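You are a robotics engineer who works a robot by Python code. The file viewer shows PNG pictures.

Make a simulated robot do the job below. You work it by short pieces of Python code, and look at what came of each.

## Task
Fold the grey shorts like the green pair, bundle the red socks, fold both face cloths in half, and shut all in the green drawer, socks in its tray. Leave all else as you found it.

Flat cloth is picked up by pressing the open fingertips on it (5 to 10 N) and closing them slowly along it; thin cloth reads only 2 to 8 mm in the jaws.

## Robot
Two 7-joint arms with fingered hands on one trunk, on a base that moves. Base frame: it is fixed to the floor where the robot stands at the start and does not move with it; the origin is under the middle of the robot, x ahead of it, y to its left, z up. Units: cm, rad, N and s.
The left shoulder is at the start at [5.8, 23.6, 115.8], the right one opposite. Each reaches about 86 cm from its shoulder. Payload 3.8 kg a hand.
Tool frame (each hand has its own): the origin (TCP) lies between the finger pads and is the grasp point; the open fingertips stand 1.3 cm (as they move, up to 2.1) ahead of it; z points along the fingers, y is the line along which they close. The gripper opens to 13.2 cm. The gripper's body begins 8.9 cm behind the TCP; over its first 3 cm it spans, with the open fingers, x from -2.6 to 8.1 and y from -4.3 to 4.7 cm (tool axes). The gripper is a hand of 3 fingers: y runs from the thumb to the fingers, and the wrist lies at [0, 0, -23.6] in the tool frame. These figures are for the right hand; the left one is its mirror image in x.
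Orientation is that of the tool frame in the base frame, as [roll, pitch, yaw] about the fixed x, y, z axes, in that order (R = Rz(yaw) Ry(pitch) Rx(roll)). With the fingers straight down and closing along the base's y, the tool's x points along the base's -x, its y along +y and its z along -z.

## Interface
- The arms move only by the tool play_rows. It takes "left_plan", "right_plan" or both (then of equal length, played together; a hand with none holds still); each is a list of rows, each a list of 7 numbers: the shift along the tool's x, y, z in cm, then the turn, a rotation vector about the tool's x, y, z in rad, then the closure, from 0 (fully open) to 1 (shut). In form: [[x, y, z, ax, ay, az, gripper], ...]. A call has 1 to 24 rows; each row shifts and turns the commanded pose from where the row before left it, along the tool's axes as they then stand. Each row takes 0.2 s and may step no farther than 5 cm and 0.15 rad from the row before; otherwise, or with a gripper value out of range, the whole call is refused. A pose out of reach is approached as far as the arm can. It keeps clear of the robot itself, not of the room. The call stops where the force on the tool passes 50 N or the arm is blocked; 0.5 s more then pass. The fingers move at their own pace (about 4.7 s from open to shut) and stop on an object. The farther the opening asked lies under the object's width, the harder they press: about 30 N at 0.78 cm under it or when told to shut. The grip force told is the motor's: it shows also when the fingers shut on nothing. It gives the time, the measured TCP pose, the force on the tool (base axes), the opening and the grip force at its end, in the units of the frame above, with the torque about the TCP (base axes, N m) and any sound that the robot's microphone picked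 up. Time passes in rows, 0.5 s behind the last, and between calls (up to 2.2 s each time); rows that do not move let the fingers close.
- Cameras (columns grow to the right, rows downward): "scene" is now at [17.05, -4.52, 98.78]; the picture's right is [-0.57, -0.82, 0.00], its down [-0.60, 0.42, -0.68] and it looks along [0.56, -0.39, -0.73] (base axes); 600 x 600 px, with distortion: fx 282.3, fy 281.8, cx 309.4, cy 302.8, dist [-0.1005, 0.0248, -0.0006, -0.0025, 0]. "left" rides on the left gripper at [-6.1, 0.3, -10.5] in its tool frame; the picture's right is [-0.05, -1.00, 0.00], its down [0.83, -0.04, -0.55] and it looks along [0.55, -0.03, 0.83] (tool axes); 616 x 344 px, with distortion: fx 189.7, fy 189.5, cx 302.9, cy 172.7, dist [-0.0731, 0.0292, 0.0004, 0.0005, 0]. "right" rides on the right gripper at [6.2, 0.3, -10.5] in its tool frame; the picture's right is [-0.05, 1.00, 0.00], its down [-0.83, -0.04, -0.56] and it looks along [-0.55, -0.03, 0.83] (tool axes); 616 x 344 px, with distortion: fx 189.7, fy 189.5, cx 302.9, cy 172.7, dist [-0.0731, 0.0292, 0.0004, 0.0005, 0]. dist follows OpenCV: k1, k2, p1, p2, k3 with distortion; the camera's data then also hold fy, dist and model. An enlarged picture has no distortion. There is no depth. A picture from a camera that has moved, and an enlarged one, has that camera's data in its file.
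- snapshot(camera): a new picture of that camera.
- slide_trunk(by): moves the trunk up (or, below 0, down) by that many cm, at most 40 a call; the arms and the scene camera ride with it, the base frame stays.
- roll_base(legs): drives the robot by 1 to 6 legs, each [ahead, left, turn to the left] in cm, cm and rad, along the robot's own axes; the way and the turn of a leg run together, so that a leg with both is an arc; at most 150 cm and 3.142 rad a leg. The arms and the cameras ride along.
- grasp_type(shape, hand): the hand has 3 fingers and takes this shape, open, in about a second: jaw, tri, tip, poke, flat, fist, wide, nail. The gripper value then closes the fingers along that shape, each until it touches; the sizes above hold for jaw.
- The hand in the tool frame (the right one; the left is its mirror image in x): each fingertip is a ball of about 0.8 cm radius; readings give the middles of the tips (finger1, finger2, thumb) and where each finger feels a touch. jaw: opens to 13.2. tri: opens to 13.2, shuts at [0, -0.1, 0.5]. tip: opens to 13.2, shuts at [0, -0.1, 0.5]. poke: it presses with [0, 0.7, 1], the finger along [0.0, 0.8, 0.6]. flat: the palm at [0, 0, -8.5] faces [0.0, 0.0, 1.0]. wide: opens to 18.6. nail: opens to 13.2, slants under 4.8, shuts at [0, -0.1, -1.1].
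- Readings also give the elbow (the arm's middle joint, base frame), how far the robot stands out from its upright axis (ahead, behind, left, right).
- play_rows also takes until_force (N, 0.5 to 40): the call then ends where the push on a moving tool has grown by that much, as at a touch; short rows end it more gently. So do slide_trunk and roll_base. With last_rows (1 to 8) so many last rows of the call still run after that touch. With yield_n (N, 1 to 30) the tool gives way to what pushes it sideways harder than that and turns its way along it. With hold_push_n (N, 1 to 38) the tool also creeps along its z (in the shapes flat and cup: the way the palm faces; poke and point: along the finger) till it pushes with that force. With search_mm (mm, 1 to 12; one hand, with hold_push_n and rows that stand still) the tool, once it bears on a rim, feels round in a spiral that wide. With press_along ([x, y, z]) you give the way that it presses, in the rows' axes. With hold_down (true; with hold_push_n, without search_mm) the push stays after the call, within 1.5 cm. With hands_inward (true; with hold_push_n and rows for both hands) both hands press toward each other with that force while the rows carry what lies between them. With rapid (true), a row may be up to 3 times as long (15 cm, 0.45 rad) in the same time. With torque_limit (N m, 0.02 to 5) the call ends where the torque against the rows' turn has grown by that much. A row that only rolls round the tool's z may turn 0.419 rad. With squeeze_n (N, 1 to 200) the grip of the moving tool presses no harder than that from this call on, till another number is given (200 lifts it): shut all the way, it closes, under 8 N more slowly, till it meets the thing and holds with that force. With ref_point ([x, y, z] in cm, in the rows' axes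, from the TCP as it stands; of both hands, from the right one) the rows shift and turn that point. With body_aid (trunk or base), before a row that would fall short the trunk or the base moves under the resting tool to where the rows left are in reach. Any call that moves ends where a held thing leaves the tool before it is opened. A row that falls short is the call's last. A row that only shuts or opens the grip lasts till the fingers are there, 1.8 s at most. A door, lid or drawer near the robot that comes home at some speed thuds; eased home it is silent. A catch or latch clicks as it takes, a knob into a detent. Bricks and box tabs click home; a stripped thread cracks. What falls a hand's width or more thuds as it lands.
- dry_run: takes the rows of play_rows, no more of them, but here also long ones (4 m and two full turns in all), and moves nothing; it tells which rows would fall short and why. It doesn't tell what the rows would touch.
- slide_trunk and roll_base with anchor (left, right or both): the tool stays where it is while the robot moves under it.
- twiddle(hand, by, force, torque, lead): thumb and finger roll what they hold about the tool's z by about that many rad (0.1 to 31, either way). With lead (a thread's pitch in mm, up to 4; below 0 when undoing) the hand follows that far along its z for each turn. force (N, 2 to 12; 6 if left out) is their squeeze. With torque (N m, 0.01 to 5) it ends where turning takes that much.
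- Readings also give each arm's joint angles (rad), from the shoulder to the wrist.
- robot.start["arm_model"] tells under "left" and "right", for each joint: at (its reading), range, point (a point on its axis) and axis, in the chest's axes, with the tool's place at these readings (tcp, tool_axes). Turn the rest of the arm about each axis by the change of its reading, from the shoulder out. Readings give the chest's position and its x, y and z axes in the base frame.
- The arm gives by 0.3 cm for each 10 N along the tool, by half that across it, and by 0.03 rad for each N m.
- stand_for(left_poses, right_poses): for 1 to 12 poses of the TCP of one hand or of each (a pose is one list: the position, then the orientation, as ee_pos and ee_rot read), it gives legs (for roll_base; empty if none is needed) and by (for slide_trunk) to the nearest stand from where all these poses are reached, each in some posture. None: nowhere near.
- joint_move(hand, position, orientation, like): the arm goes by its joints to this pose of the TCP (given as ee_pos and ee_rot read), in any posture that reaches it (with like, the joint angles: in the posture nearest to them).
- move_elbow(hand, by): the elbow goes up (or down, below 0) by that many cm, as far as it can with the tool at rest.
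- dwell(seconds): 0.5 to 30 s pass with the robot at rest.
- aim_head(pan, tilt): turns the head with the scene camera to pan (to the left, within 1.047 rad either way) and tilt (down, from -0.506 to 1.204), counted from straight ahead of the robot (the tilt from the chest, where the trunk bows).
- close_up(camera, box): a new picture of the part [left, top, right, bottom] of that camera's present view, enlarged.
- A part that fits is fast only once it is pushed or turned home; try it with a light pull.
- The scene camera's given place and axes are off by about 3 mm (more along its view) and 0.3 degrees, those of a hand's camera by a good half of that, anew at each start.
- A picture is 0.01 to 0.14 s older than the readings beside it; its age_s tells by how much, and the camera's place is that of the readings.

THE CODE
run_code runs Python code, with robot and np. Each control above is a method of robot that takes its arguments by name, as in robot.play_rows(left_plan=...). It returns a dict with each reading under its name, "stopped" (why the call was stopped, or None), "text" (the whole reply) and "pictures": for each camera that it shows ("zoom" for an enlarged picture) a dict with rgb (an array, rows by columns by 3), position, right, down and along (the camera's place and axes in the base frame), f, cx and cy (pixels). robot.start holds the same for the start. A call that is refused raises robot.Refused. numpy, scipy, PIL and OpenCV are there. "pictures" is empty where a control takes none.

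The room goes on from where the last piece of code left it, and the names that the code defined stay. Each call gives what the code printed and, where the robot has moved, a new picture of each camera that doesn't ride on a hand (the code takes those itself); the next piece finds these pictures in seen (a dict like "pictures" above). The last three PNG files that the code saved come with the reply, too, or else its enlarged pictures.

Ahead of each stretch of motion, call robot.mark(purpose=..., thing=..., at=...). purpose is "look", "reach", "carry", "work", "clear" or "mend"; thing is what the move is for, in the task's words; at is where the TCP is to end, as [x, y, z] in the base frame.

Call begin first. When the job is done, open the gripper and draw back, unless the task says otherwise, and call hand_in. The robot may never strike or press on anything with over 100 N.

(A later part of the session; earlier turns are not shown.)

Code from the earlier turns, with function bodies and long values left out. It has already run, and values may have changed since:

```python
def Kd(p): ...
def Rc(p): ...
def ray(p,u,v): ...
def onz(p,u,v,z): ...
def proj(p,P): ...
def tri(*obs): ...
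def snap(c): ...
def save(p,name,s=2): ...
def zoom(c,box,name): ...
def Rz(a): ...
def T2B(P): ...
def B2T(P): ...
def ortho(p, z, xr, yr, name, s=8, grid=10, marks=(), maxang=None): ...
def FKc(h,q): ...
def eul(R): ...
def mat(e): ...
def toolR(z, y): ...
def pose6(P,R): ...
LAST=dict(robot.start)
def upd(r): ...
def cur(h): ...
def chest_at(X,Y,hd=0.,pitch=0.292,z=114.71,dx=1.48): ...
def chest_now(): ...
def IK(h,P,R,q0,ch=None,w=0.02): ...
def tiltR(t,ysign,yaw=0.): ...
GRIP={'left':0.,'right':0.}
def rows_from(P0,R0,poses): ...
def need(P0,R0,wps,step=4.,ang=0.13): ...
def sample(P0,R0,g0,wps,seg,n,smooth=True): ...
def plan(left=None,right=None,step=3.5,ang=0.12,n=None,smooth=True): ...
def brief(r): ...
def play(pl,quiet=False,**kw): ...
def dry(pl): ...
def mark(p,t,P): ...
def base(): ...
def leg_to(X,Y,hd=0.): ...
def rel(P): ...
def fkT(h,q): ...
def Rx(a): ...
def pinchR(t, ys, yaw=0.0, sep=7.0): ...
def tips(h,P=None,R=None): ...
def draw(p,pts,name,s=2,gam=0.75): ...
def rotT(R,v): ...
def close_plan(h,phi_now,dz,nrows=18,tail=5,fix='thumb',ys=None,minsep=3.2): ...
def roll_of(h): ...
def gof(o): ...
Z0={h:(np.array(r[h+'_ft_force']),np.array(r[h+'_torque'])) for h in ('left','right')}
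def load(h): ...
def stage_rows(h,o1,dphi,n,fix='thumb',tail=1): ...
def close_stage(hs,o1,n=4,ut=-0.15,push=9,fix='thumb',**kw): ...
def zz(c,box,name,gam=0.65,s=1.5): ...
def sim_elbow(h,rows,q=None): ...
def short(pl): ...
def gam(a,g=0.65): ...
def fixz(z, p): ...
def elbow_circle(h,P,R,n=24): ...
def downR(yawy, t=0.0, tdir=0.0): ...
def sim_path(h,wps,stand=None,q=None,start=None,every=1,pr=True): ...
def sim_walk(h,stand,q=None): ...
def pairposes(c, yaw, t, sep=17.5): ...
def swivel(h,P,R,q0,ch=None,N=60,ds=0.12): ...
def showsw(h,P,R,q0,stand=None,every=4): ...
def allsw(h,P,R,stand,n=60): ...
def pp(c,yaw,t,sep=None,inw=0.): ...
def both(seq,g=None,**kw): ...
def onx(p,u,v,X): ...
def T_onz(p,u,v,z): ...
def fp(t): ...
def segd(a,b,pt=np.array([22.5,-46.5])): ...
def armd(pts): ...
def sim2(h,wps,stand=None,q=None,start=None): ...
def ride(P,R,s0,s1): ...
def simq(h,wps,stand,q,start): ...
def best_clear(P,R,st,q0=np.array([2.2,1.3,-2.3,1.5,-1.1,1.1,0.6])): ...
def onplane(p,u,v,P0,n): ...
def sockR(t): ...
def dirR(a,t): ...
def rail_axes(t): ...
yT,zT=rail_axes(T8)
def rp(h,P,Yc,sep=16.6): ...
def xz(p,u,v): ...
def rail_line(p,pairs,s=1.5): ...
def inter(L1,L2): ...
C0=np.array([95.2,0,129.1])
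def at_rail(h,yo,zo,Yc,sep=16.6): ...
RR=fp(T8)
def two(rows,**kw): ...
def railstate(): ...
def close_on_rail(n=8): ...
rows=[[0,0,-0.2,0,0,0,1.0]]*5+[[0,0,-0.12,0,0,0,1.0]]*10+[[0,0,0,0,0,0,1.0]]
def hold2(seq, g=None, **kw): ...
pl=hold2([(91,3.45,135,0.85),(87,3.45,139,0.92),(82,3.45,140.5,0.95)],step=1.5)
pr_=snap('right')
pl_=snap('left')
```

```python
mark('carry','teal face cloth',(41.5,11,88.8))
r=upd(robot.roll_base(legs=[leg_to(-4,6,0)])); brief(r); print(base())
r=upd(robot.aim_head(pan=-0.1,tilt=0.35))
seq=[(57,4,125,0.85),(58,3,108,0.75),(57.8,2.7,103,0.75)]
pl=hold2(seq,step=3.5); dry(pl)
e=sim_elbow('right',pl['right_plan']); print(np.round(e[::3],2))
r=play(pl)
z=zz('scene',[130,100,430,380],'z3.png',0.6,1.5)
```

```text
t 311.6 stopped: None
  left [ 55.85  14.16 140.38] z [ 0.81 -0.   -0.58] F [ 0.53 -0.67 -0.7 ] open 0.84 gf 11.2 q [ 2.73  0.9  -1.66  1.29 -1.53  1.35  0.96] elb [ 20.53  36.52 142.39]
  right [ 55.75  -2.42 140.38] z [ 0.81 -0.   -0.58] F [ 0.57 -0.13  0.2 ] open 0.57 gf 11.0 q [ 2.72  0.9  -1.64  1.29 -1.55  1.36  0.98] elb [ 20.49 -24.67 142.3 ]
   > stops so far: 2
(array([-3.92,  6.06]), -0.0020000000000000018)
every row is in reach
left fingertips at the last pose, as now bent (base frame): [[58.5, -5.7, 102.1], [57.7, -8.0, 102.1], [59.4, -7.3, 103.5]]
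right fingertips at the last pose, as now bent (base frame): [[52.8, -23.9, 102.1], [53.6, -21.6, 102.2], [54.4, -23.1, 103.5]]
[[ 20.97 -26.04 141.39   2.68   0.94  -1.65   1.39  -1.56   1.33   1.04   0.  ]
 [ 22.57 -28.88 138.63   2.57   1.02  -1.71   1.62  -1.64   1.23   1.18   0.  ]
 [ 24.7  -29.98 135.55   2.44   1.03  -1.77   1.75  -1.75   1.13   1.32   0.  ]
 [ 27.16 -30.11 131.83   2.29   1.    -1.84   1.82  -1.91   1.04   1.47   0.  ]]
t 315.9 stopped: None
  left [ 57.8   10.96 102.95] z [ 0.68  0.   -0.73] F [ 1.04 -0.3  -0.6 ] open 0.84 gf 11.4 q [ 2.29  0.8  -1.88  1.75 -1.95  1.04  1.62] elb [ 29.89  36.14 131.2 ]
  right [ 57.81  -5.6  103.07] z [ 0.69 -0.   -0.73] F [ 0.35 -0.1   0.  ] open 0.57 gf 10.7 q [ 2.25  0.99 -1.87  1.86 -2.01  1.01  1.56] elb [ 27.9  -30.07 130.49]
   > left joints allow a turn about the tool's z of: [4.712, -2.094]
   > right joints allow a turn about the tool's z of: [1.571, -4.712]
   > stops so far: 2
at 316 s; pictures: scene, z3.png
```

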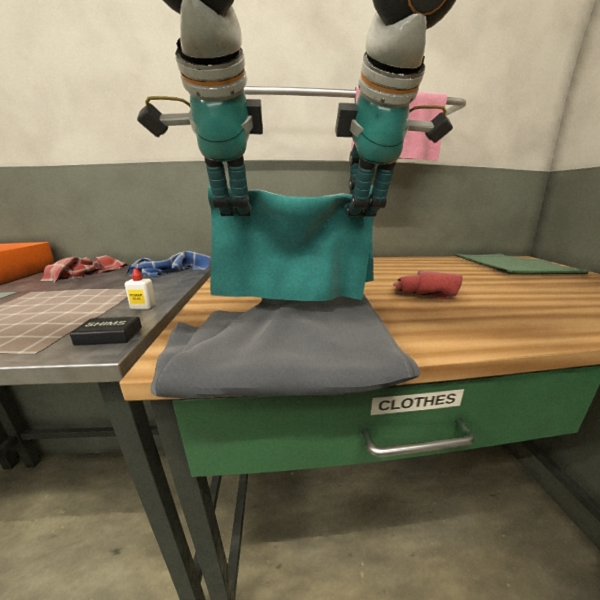

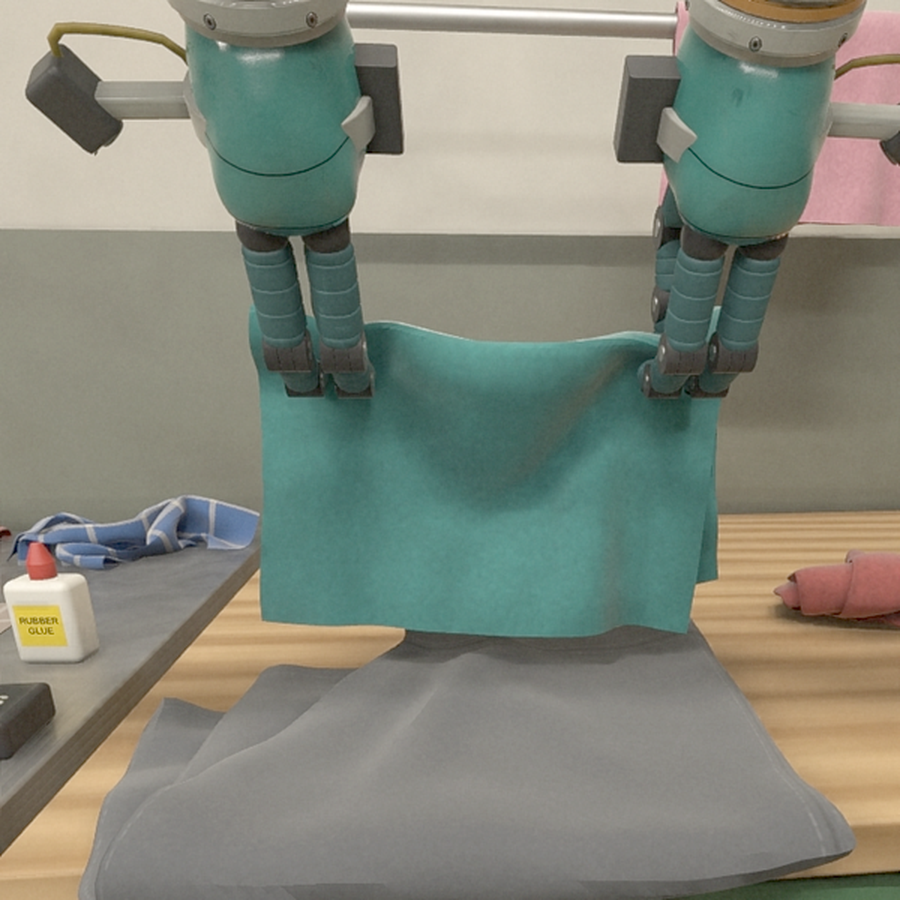

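```python
ps=snap('scene')
for nm,uv in [('front BL',(211,294)),('front BR',(364,299)),('back BR',(373,279))]: print(nm,onx(ps,*uv,57.5))
seq=[(55,2.7,100.6,0.8),(49,2.7,95,0.88),(44,2.7,90.6,0.94),(41.6,2.7,88.8,0.95)]
pl=hold2(seq,step=1.5,ds=0.4); dry(pl)
r=play(pl)
z=zz('scene',[130,230,450,480],'z3.png',0.6,1.5); pr_=snap('right'); save(gam(pr_['rgb']),'r.png'); pl_=snap('left'); save(gam(pl_['rgb']),'l.png')
```

```text
front BL [57.5  15.92 89.55]
front BR [57.5  -8.04 87.89]
back BR [57.5  -9.29 91.21]
every row is in reach
left fingertips at the last pose, as now bent (base frame): [[43.2, -0.7, 87.9], [42.5, -3.0, 87.8], [43.8, -2.2, 89.6]]
right fingertips at the last pose, as now bent (base frame): [[37.4, -19.2, 87.9], [38.0, -16.9, 87.9], [38.7, -18.3, 89.5]]
t 320.1 stopped: None
  left [41.5  11.21 88.77] z [ 0.81  0.   -0.58] F [ 0.94 -0.33 -0.2 ] open 0.87 gf 10.9 q [ 2.02  0.57 -2.02  2.3  -2.62  1.6   2.45] elb [ 33.68  31.46 121.3 ]
  right [41.44 -5.76 88.84] z [ 0.81 -0.   -0.59] F [ 0.72 -0.3   0.1 ] open 0.61 gf 11.1 q [ 1.89  0.83 -2.01  2.43 -2.8   1.6   2.3 ] elb [ 31.93 -28.59 119.4 ]
   > left joints allow a turn about the tool's z of: [6.283, -1.047]
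   > right joints allow a turn about the tool's z of: [0.873, -5.934]
   > stops so far: 2
at 320 s; pictures: scene, z3.png, r.png, l.png
```

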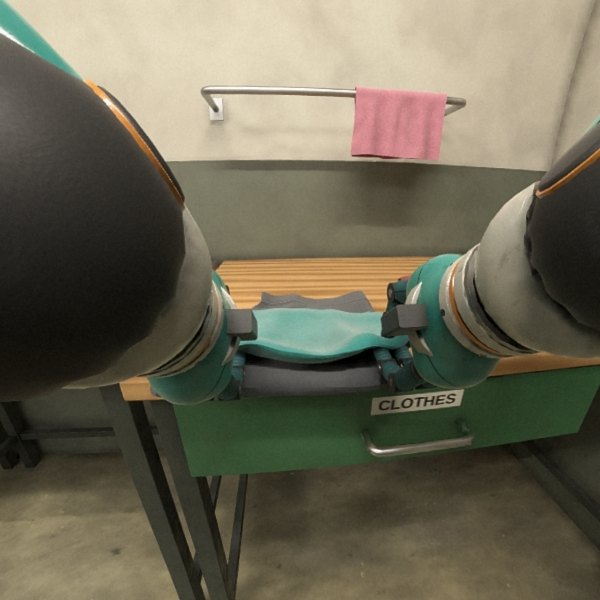

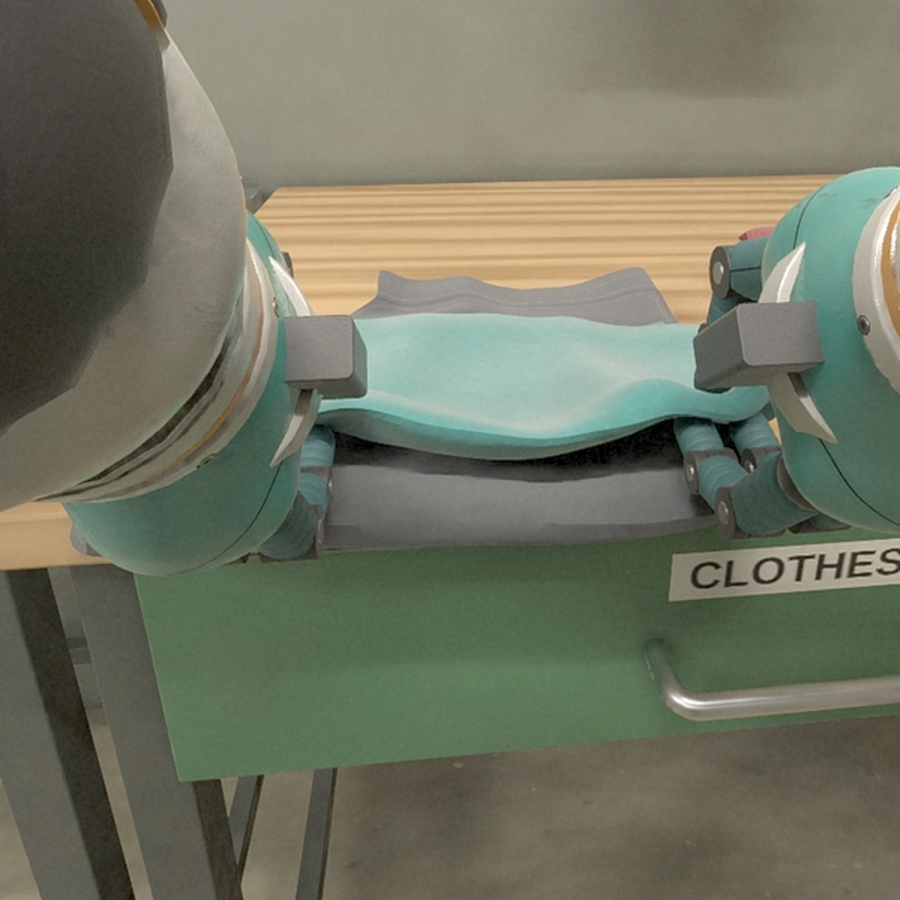

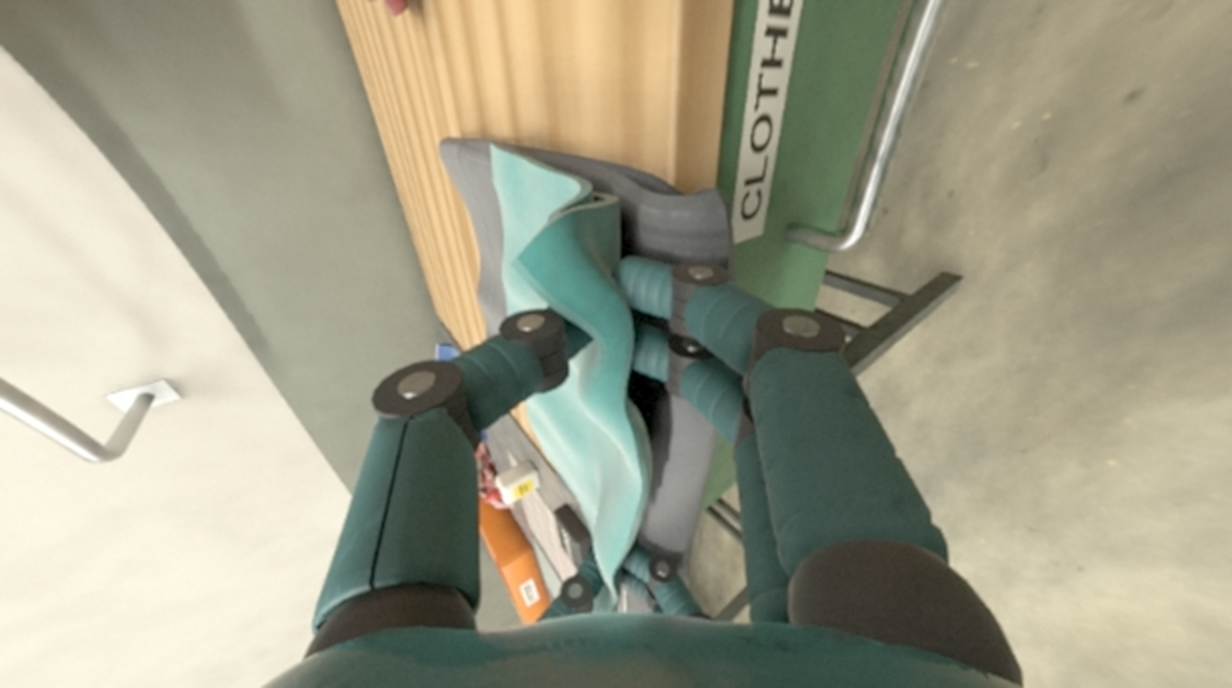

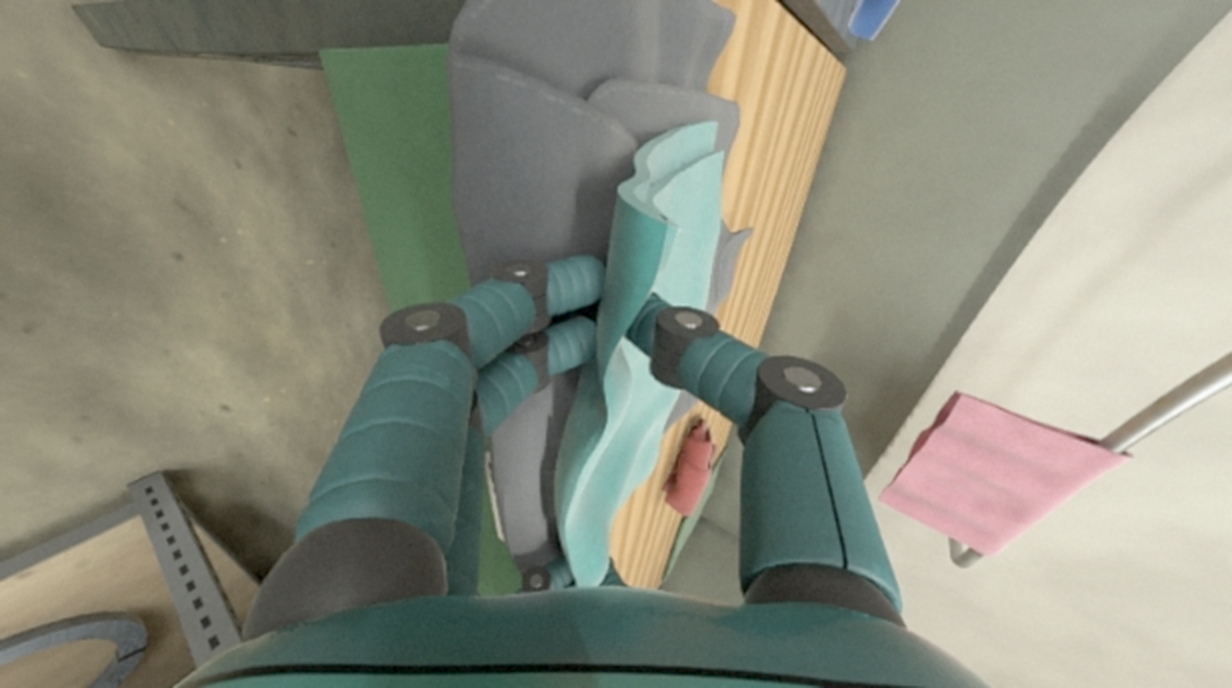

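```python
mark('clear','teal face cloth',(39,11,100))
pl=hold2([(40.9,2.7,89.9,0.9)],g=gof(3.8),n=6,smooth=False)
r=play(pl,quiet=True)
pl=hold2([(39.3,2.7,90.1,0.72),(38.8,2.7,92.5,0.58),(39.5,2.7,99,0.5)],g=gof(6),step=1.5); dry(pl)
r=play(pl)
z=zz('scene',[130,230,450,480],'z3.png',0.6,1.5); pr_=snap('right'); save(gam(pr_['rgb']),'r.png'); pl_=snap('left'); save(gam(pl_['rgb']),'l.png')
```

```text
every row is in reach
left fingertips at the last pose, as now bent (base frame): [[39.4, 0.5, 97.3], [38.7, -1.8, 97.3], [43.6, -2.1, 100.0]]
right fingertips at the last pose, as now bent (base frame): [[33.6, -17.9, 97.3], [34.3, -15.7, 97.3], [38.5, -18.2, 100.0]]
t 323.8 stopped: None
  left [39.53 11.2  98.97] z [ 0.48 -0.   -0.88] F [ 0.69 -0.2   0.  ] open 5.93 gf 0.0 q [ 2.28  0.89 -1.74  2.24 -1.8   1.24  1.9 ] elb [ 28.77  38.61 131.7 ]
  right [39.57 -5.75 99.02] z [ 0.48 -0.   -0.88] F [ 0.47 -0.17 -0.1 ] open 5.89 gf 0.0 q [ 2.26  1.11 -1.78  2.36 -1.84  1.21  1.78] elb [ 25.75 -33.26 131.19]
   > left joints allow a turn about the tool's z of: [4.887, -1.047]
   > right joints allow a turn about the tool's z of: [1.222, -4.887]
   > stops so far: 2
at 324 s; pictures: scene, z3.png, r.png, l.png
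```

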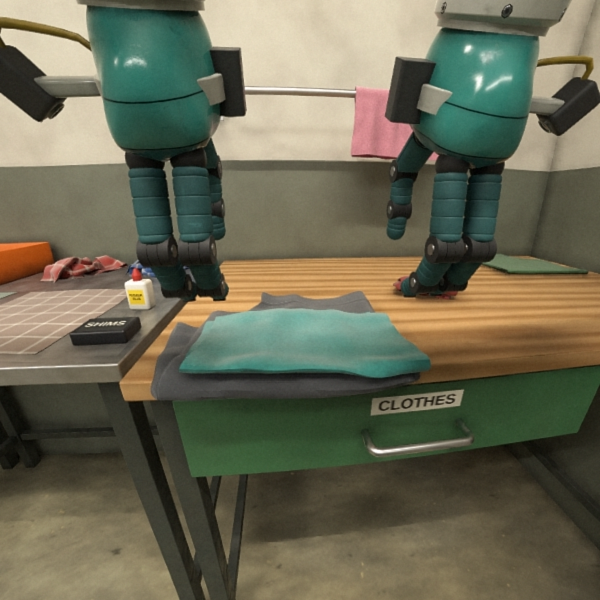

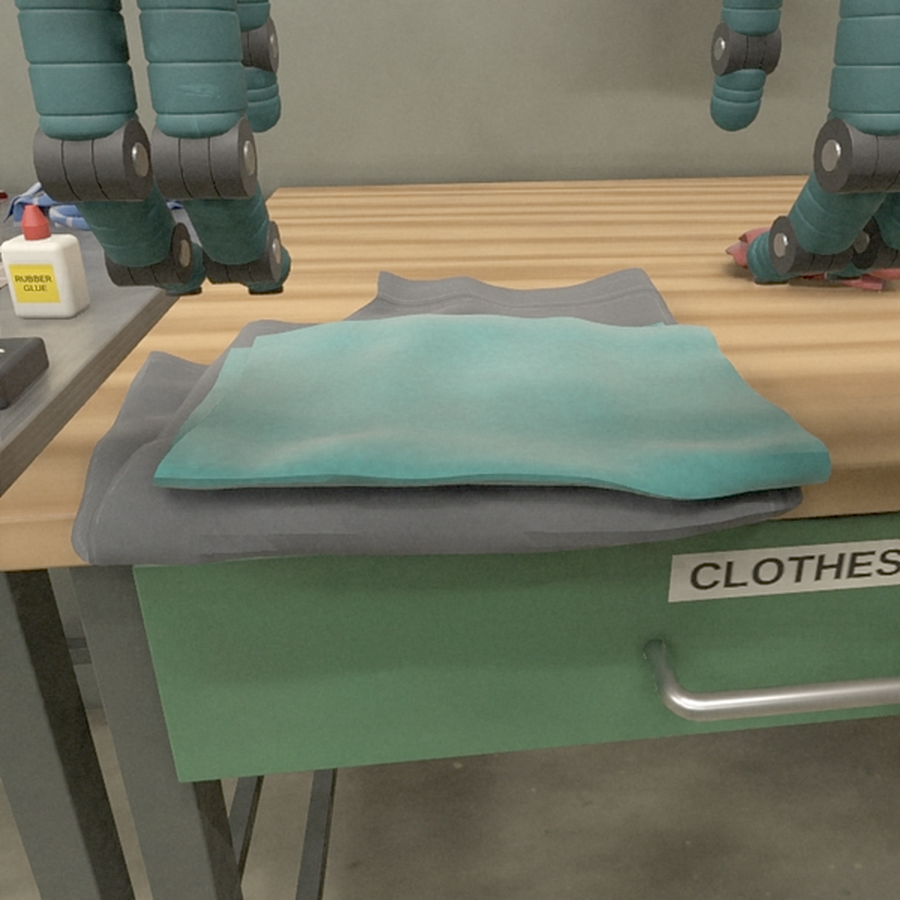

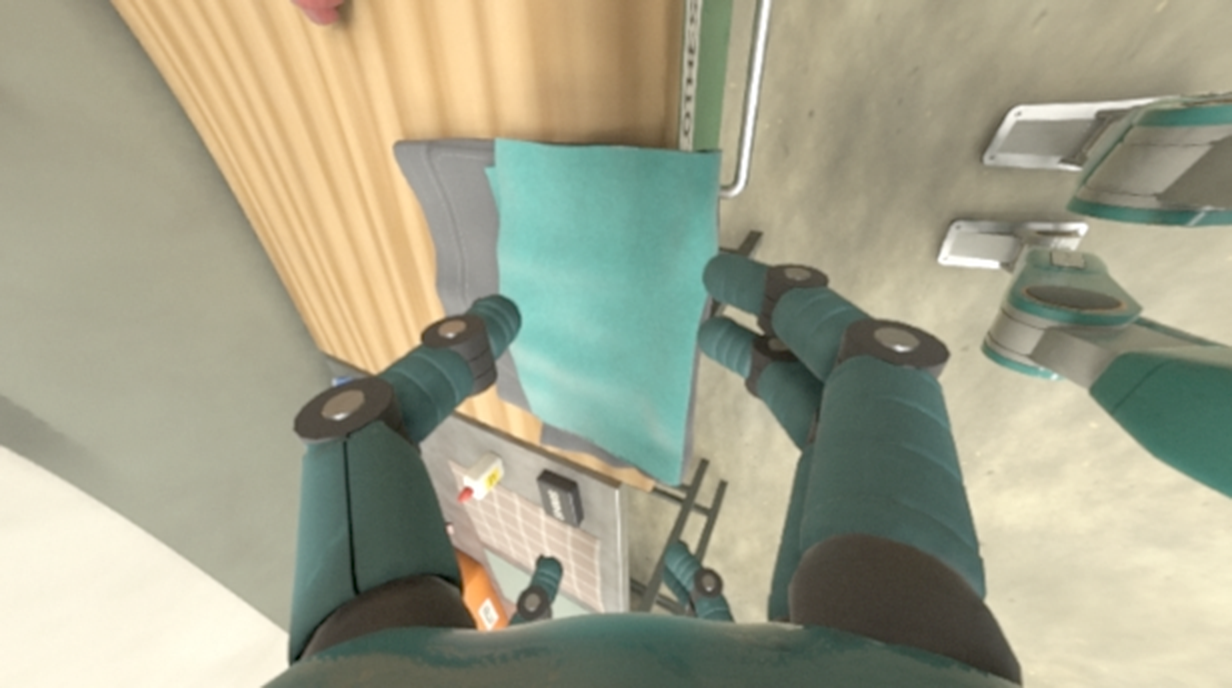

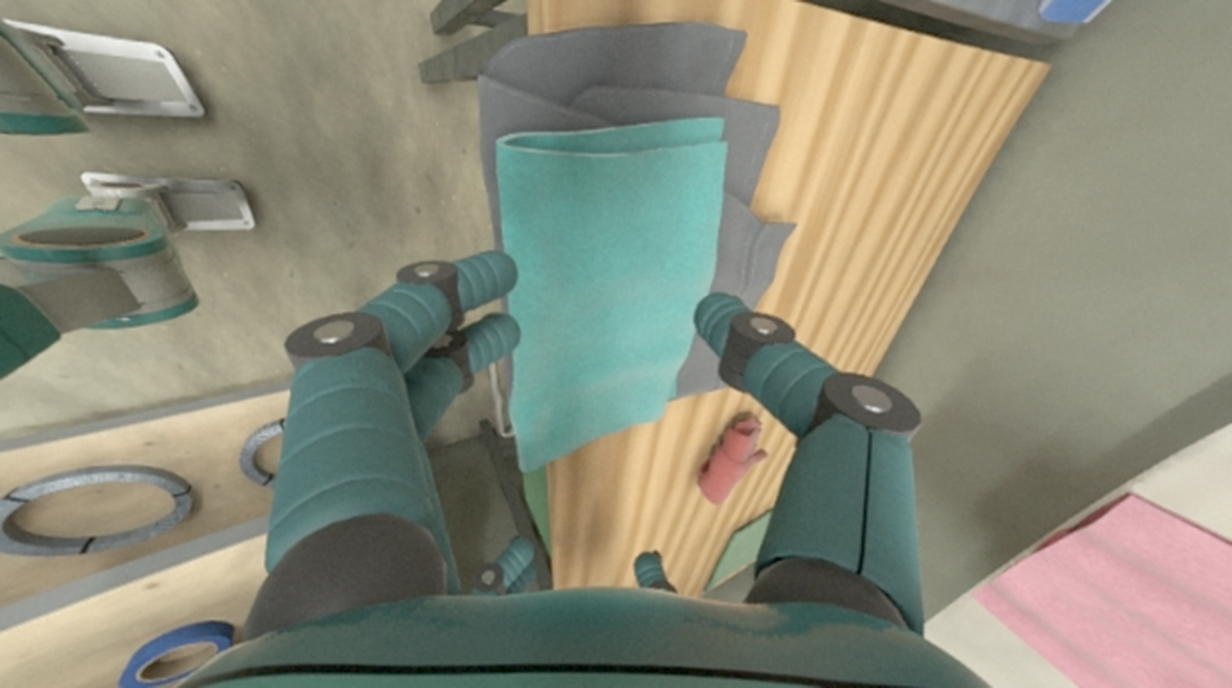

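```python
s0=(*base()[0],base()[1]); s2=(23.5,-9,-0.17); YP=-26.5
pre=C0-11*zT+1.0*yT
W={}
for h in ('left','right'):
    P,R=ride(rp(h,pre,YP),RR,s2,s0); P0,R0=cur(h)
    W[h]=[((P0+P)/2+[2,0,-2],rotT(fp(0.65),np.array([0,0,0.08])),None),(P,R,None)]
    q=sim2(h,W[h])
    q=sim2(h,[(rp(h,C0+1*zT+1.5*yT,YP),RR),(rp(h,C0-3*zT,YP),RR),(rp(h,(82,0,140),YP),fp(0.95))],stand=s2,q=q,start=(rp(h,pre,YP),RR))
mark('reach','pink face cloth',rp('left',C0,YP))
pl=plan(left=W['left'],right=W['right'],step=4.0); dry(pl)
r=play(pl)
if not r['stopped']:
    r=upd(robot.roll_base(legs=[leg_to(*s2)])); brief(r); print(base())
    r=upd(robot.aim_head(pan=-0.15,tilt=-0.35))
    B={h:snap(h) for h in ('left','right')}
    save(gam(B['left']['rgb']),'l.png'); save(gam(B['right']['rgb']),'r.png')
```

```text
l [ 51.68   9.37 115.51] elb [ 27.  36. 136.] rack 56.7 err 0.00 [ 2.45  0.84 -1.65  1.72 -1.6   1.35  1.48]
l [ 59.83   7.55 136.05] elb [ 25.  24. 139.] rack 55.2 err 0.00 [ 2.61  0.5  -1.6   0.75 -1.54  1.52  0.94]
l [ 94.87 -18.2  127.33] elb [ 59.   2. 134.] rack 56.2 err 0.00 [ 2.44  0.41 -1.64  0.6  -1.59  1.34  0.88]
l [ 93.05 -18.2  131.19] elb [ 57.   1. 135.] rack 58.0 err 0.00 [ 2.5   0.38 -1.62  0.51 -1.57  1.41  0.81]
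l [ 82.  -18.2 140. ] elb [ 53.   7. 142.] rack 49.2 err 0.00 [ 2.73  0.6  -1.61  1.05 -1.61  1.52  1.13]
r [ 53.08  -7.29 115.53] elb [ 23. -34. 134.] rack 11.9 err 0.00 [ 2.4   1.16 -1.67  1.84 -1.59  1.2   1.15]
r [ 62.6   -8.82 136.05] elb [ 24. -26. 138.] rack 13.0 err 0.00 [ 2.51  0.93 -1.54  1.01 -1.41  1.32  0.49]
r [ 94.87 -34.8  127.33] elb [ 51. -43. 133.] rack 13.4 err 0.00 [ 2.34  0.79 -1.56  0.83 -1.44  1.15  0.41]
r [ 93.05 -34.8  131.19] elb [ 50. -43. 135.] rack 14.0 err 0.00 [ 2.4   0.8  -1.55  0.8  -1.42  1.22  0.38]
r [ 82.  -34.8 140. ] elb [ 42. -50. 139.] rack 11.6 err 0.00 [ 2.6   1.12 -1.53  1.32 -1.5   1.28  0.66]
every row is in reach
left fingertips at the last pose, as now bent (base frame): [[57.3, -9.4, 133.1], [56.9, -11.7, 133.0], [62.3, -11.2, 138.6]]
right fingertips at the last pose, as now bent (base frame): [[54.7, -28.3, 133.0], [55.0, -25.9, 132.9], [60.1, -27.8, 138.5]]
t 326.7 stopped: None
  left [ 59.73   7.52 136.05] z [ 0.7   0.12 -0.7 ] F [ 0.44 -0.39  0.1 ] open 5.93 gf 0.1 q [ 2.62  0.49 -1.6   0.75 -1.54  1.52  0.94] elb [ 24.59  24.05 139.3 ]
  right [ 62.61  -8.84 135.9 ] z [ 0.7   0.12 -0.7 ] F [ 0.44 -0.07  0.1 ] open 5.89 gf 0.0 q [ 2.5   0.93 -1.53  1.   -1.42  1.33  0.48] elb [ 24.54 -26.41 137.8 ]
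   > left joints allow a turn about the tool's z of: [3.84, -2.094]
   > right joints allow a turn about the tool's z of: [2.443, -3.491]
   > stops so far: 2
t 329.4 stopped: None
  left [ 86.7  -18.15 136.14] z [ 0.72  0.   -0.7 ] F [ 0.47 -0.48 -0.2 ] open 5.93 gf 0.1 q [ 2.61  0.5  -1.6   0.75 -1.54  1.52  0.94] elb [ 54.67   3.89 139.3 ]
  right [ 86.84 -34.87 136.04] z [ 0.72  0.   -0.7 ] F [ 0.41 -0.29  0.1 ] open 5.89 gf 0.1 q [ 2.5   0.93 -1.53  1.   -1.42  1.33  0.49] elb [ 46.36 -45.95 137.8 ]
   > stops so far: 2
(array([23.25, -9.73]), -0.16599999999999998)
at 331 s; pictures: scene, l.png, r.png
```

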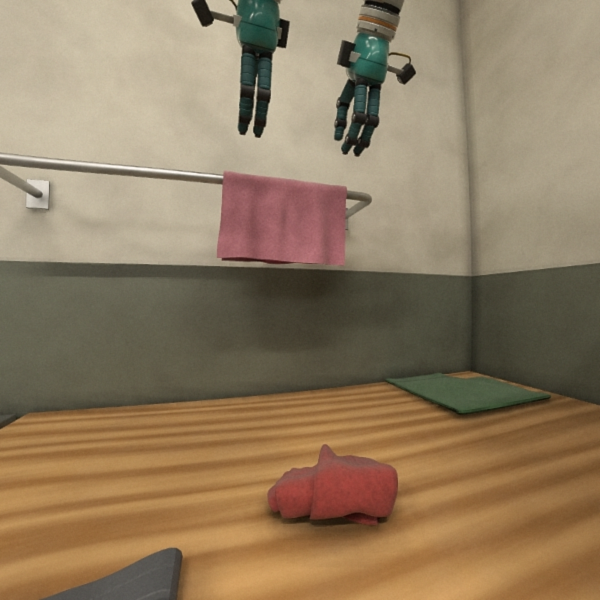

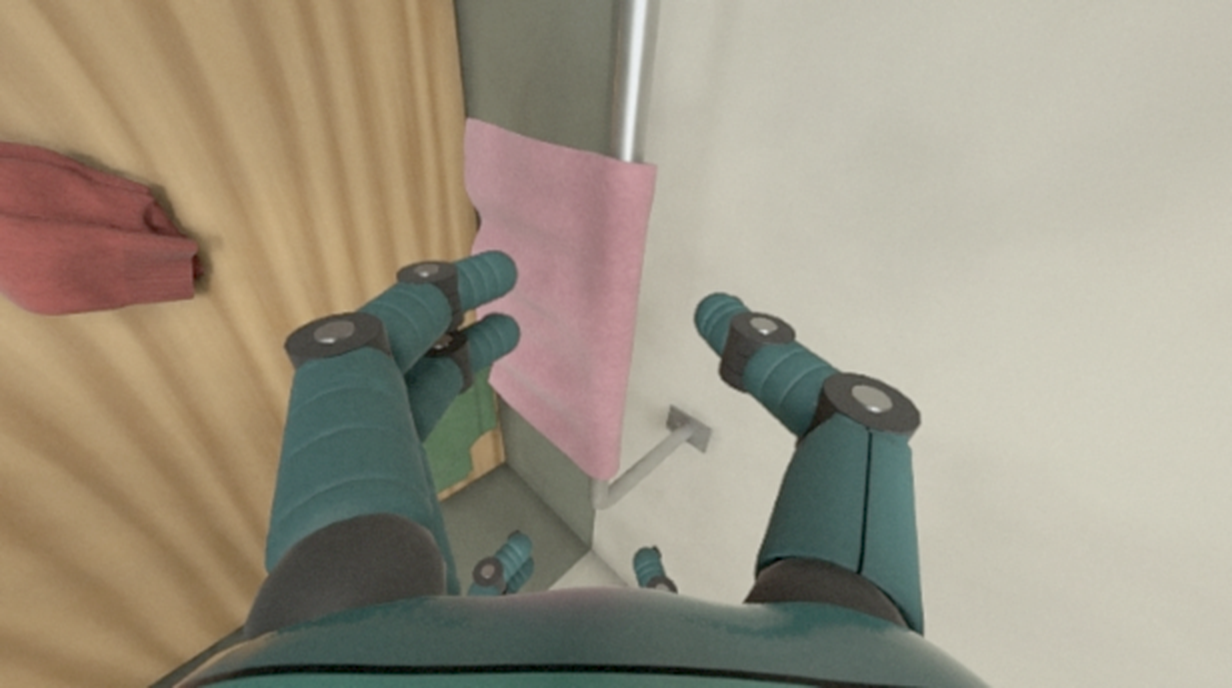

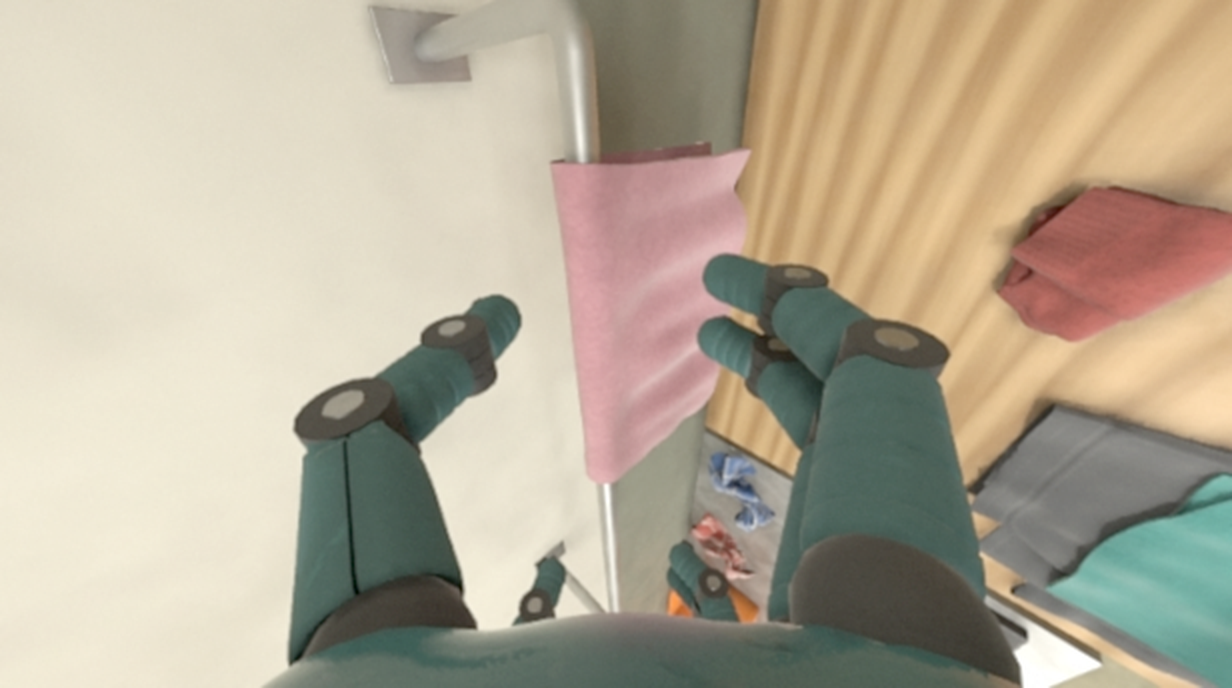

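```python
ps=snap('scene')
zl=fixz(zz('left',[265,0,385,90],'z1.png',0.7,1.5),B['left'])
zr=fixz(zz('right',[225,5,345,95],'z2.png',0.7,1.5),B['right'])
zs=fixz(zz('scene',[165,140,245,220],'z3.png',0.7,1.5),ps)
for nm,uv in [('TL',(223,172)),('TR',(347,187))]: print(nm,onx(ps,*uv,95.0))
```

```text
TL [ 95.   -14.49 130.4 ]
TR [ 95.   -39.38 130.71]
at 331 s; pictures: z1.png, z2.png, z3.png
```

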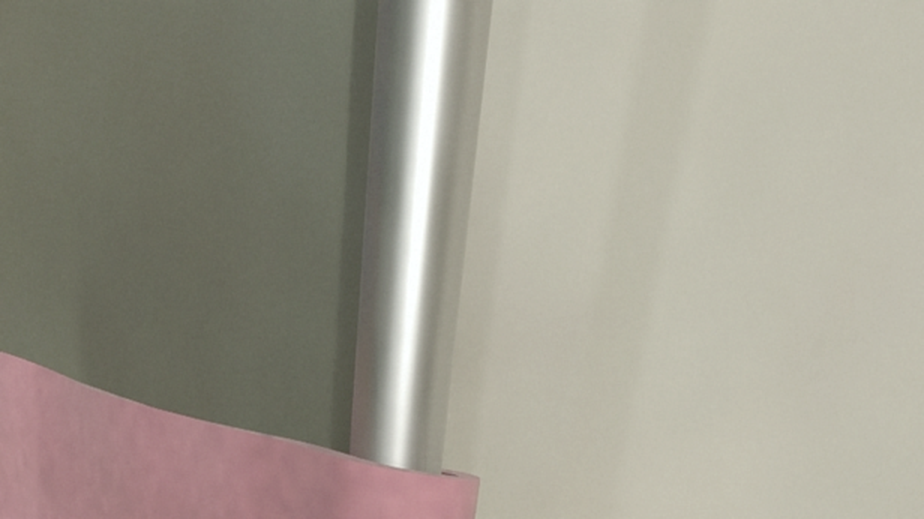

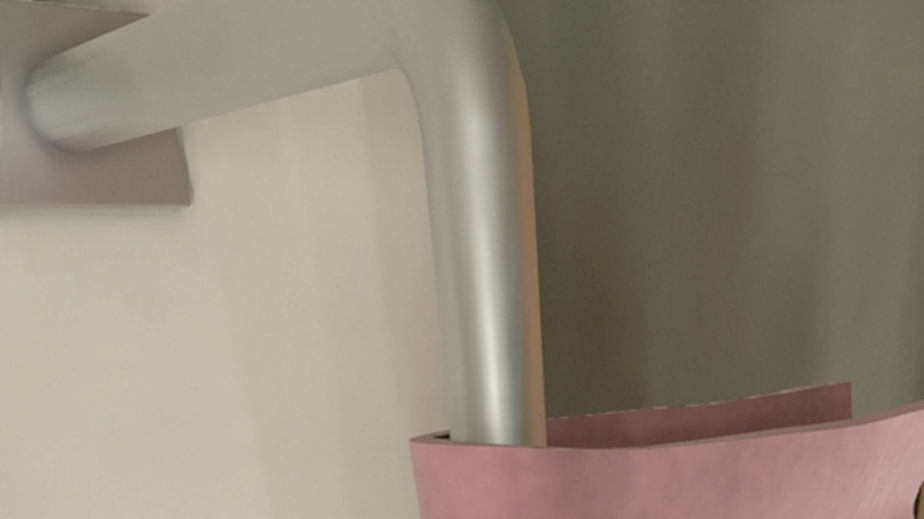

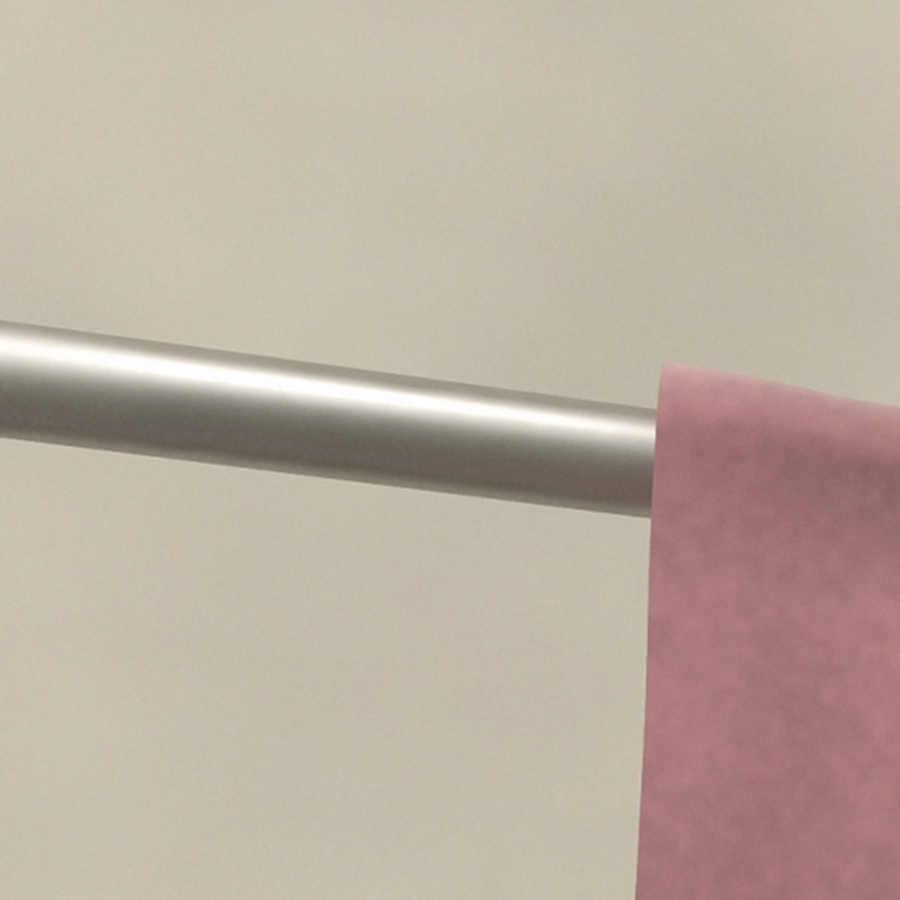

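```python
Ll=rail_line(zl,[((372,100),(481,100)),((352,430),(445,430))])
Lr=rail_line(zr,[((429,200),(535,200)),((449,410),(545,410))])
Ls=rail_line(zs,[((20,323),(10,439)),((640,407),(630,516))])
print(inter(Ll,Ls)); print(inter(Lr,Ls))
for h,z,uv in (('left',zl,(470,476)),('right',zr,(415,440))):
    print(h,onplane(z,uv[0]/1.5,uv[1]/1.5,C0,zT))
ortho(B['right'],88,(55,85),(-42,-10),'o1.png',s=18,grid=5); ortho(B['left'],88,(55,85),(-42,-10),'o2.png',s=18,grid=5)
```

```text
(array([ 95.3 , 129.05]), array([0.87, 0.89]), array([21.47, 57.51]))
(array([ 95.34, 129.07]), array([0.9 , 0.89]), array([21.38, 57.56]))
left [ 96.22 -14.87 130.15]
right [ 96.37 -38.35 130.31]
at 331 s; pictures: o1.png, o2.png
```

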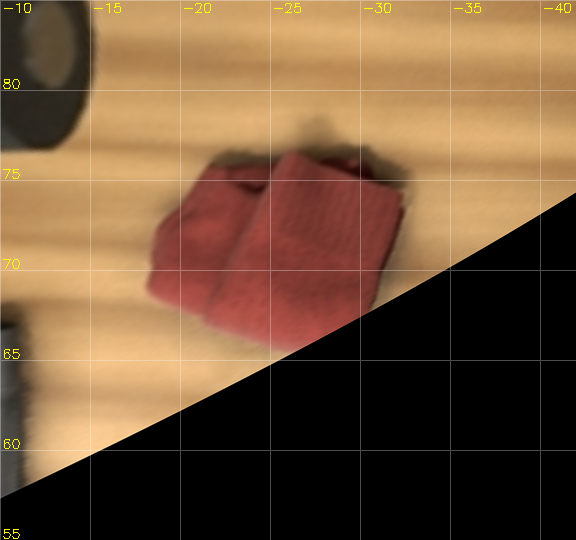

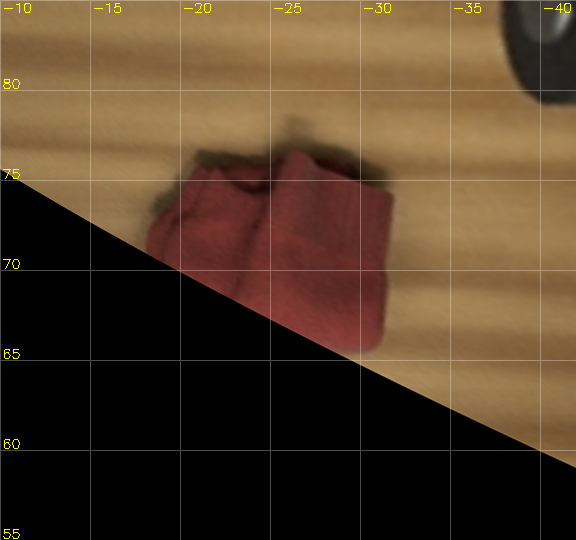

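```python
C0=np.array([95.3,0,129.07]); YP=-26.65
pl=plan(left=[(at_rail('left',0.9,-4,YP),RR,None),(at_rail('left',1.1,0.7,YP),RR,None)],right=[(at_rail('right',0.9,-4,YP),RR,None),(at_rail('right',1.05,0.7,YP),RR,None)],step=2.0)
dry(pl)
r=play(pl)
for h in ('left','right'): Z0[h]=(np.array(LAST[h+'_ft_force']),np.array(LAST[h+'_torque']))
mark('work','pink face cloth',(93.5,-18.3,130.8))
g=GRIP['left']
r=two([[0,0.3,0,0,0,0,g],[0,0.3,0,0,0,0,g]]+[[0,0,0,0,0,0,g]]*3,hold_push_n=4,press_along=[0,1,0]); railstate()
r=two([[0,0,-0.27,0,0,0,g]]*4,hold_push_n=3,press_along=[0,1,0]); railstate()
r=close_on_rail(); railstate()
zz('left',[200,70,420,220],'z1.png',0.7,1.5); zz('right',[200,70,420,220],'z2.png',0.7,1.5); z=zz('scene',[190,110,390,280],'z3.png',0.7,1.5)
```

```text
every row is in reach
left fingertips at the last pose, as now bent (base frame): [[83.3, -44.4, 124.8], [82.5, -46.7, 124.8], [87.9, -47.1, 130.4]]
right fingertips at the last pose, as now bent (base frame): [[77.6, -62.5, 124.8], [78.3, -60.2, 124.7], [82.9, -62.9, 130.3]]
t 332.3 stopped: None
  left [ 95.07 -18.29 127.84] z [ 0.72  0.   -0.7 ] F [ 0.69 -0.2   0.2 ] open 5.93 gf 0.1 q [ 2.43  0.39 -1.63  0.54 -1.59  1.34  0.83] elb [ 58.18   1.13 133.49]
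  right [ 95.08 -34.89 127.84] z [ 0.72  0.   -0.7 ] F [ 0.6  -0.23  0.2 ] open 5.89 gf 0.1 q [ 2.33  0.76 -1.54  0.77 -1.45  1.17  0.39] elb [ 51.5  -42.63 133.2 ]
   > left joints allow a turn about the tool's z of: [3.84, -2.094]
   > right joints allow a turn about the tool's z of: [2.618, -3.316]
   > stops so far: 2
left yo 2.20 zo 0.76 Fy -1.2 Fz 0.4 Fside -0.1 o 6.04 gf 0.0 tips y [ 3.77  3.8  -3.98] z [0.5  0.48 0.41]
right yo 1.95 zo 0.71 Fy -2.7 Fz 1.0 Fside -0.2 o 6.12 gf 0.2 tips y [ 3.71  3.83 -4.1 ] z [0.58 0.46 0.35]
None []
left yo 2.14 zo -0.29 Fy -4.6 Fz 1.3 Fside 0.0 o 6.19 gf 0.0 tips y [ 3.77  3.8  -4.07] z [0.5  0.48 0.55]
right yo 1.83 zo -0.32 Fy -5.0 Fz 1.8 Fside -0.4 o 6.12 gf 0.0 tips y [ 3.71  3.83 -4.1 ] z [0.58 0.46 0.35]
None []
left yo 0.23 zo -0.32 Fy -0.8 Fz 0.5 Fside -0.1 o 2.55 gf 7.8 tips y [ 1.93  1.85 -2.16] z [0.48 0.47 0.43]
right yo -0.14 zo -0.36 Fy -1.2 Fz 0.9 Fside -0.5 o 2.43 gf 7.7 tips y [ 1.96  1.82 -2.2 ] z [0.49 0.54 0.37]
None []
at 338 s; pictures: scene, z1.png, z2.png, z3.png
```

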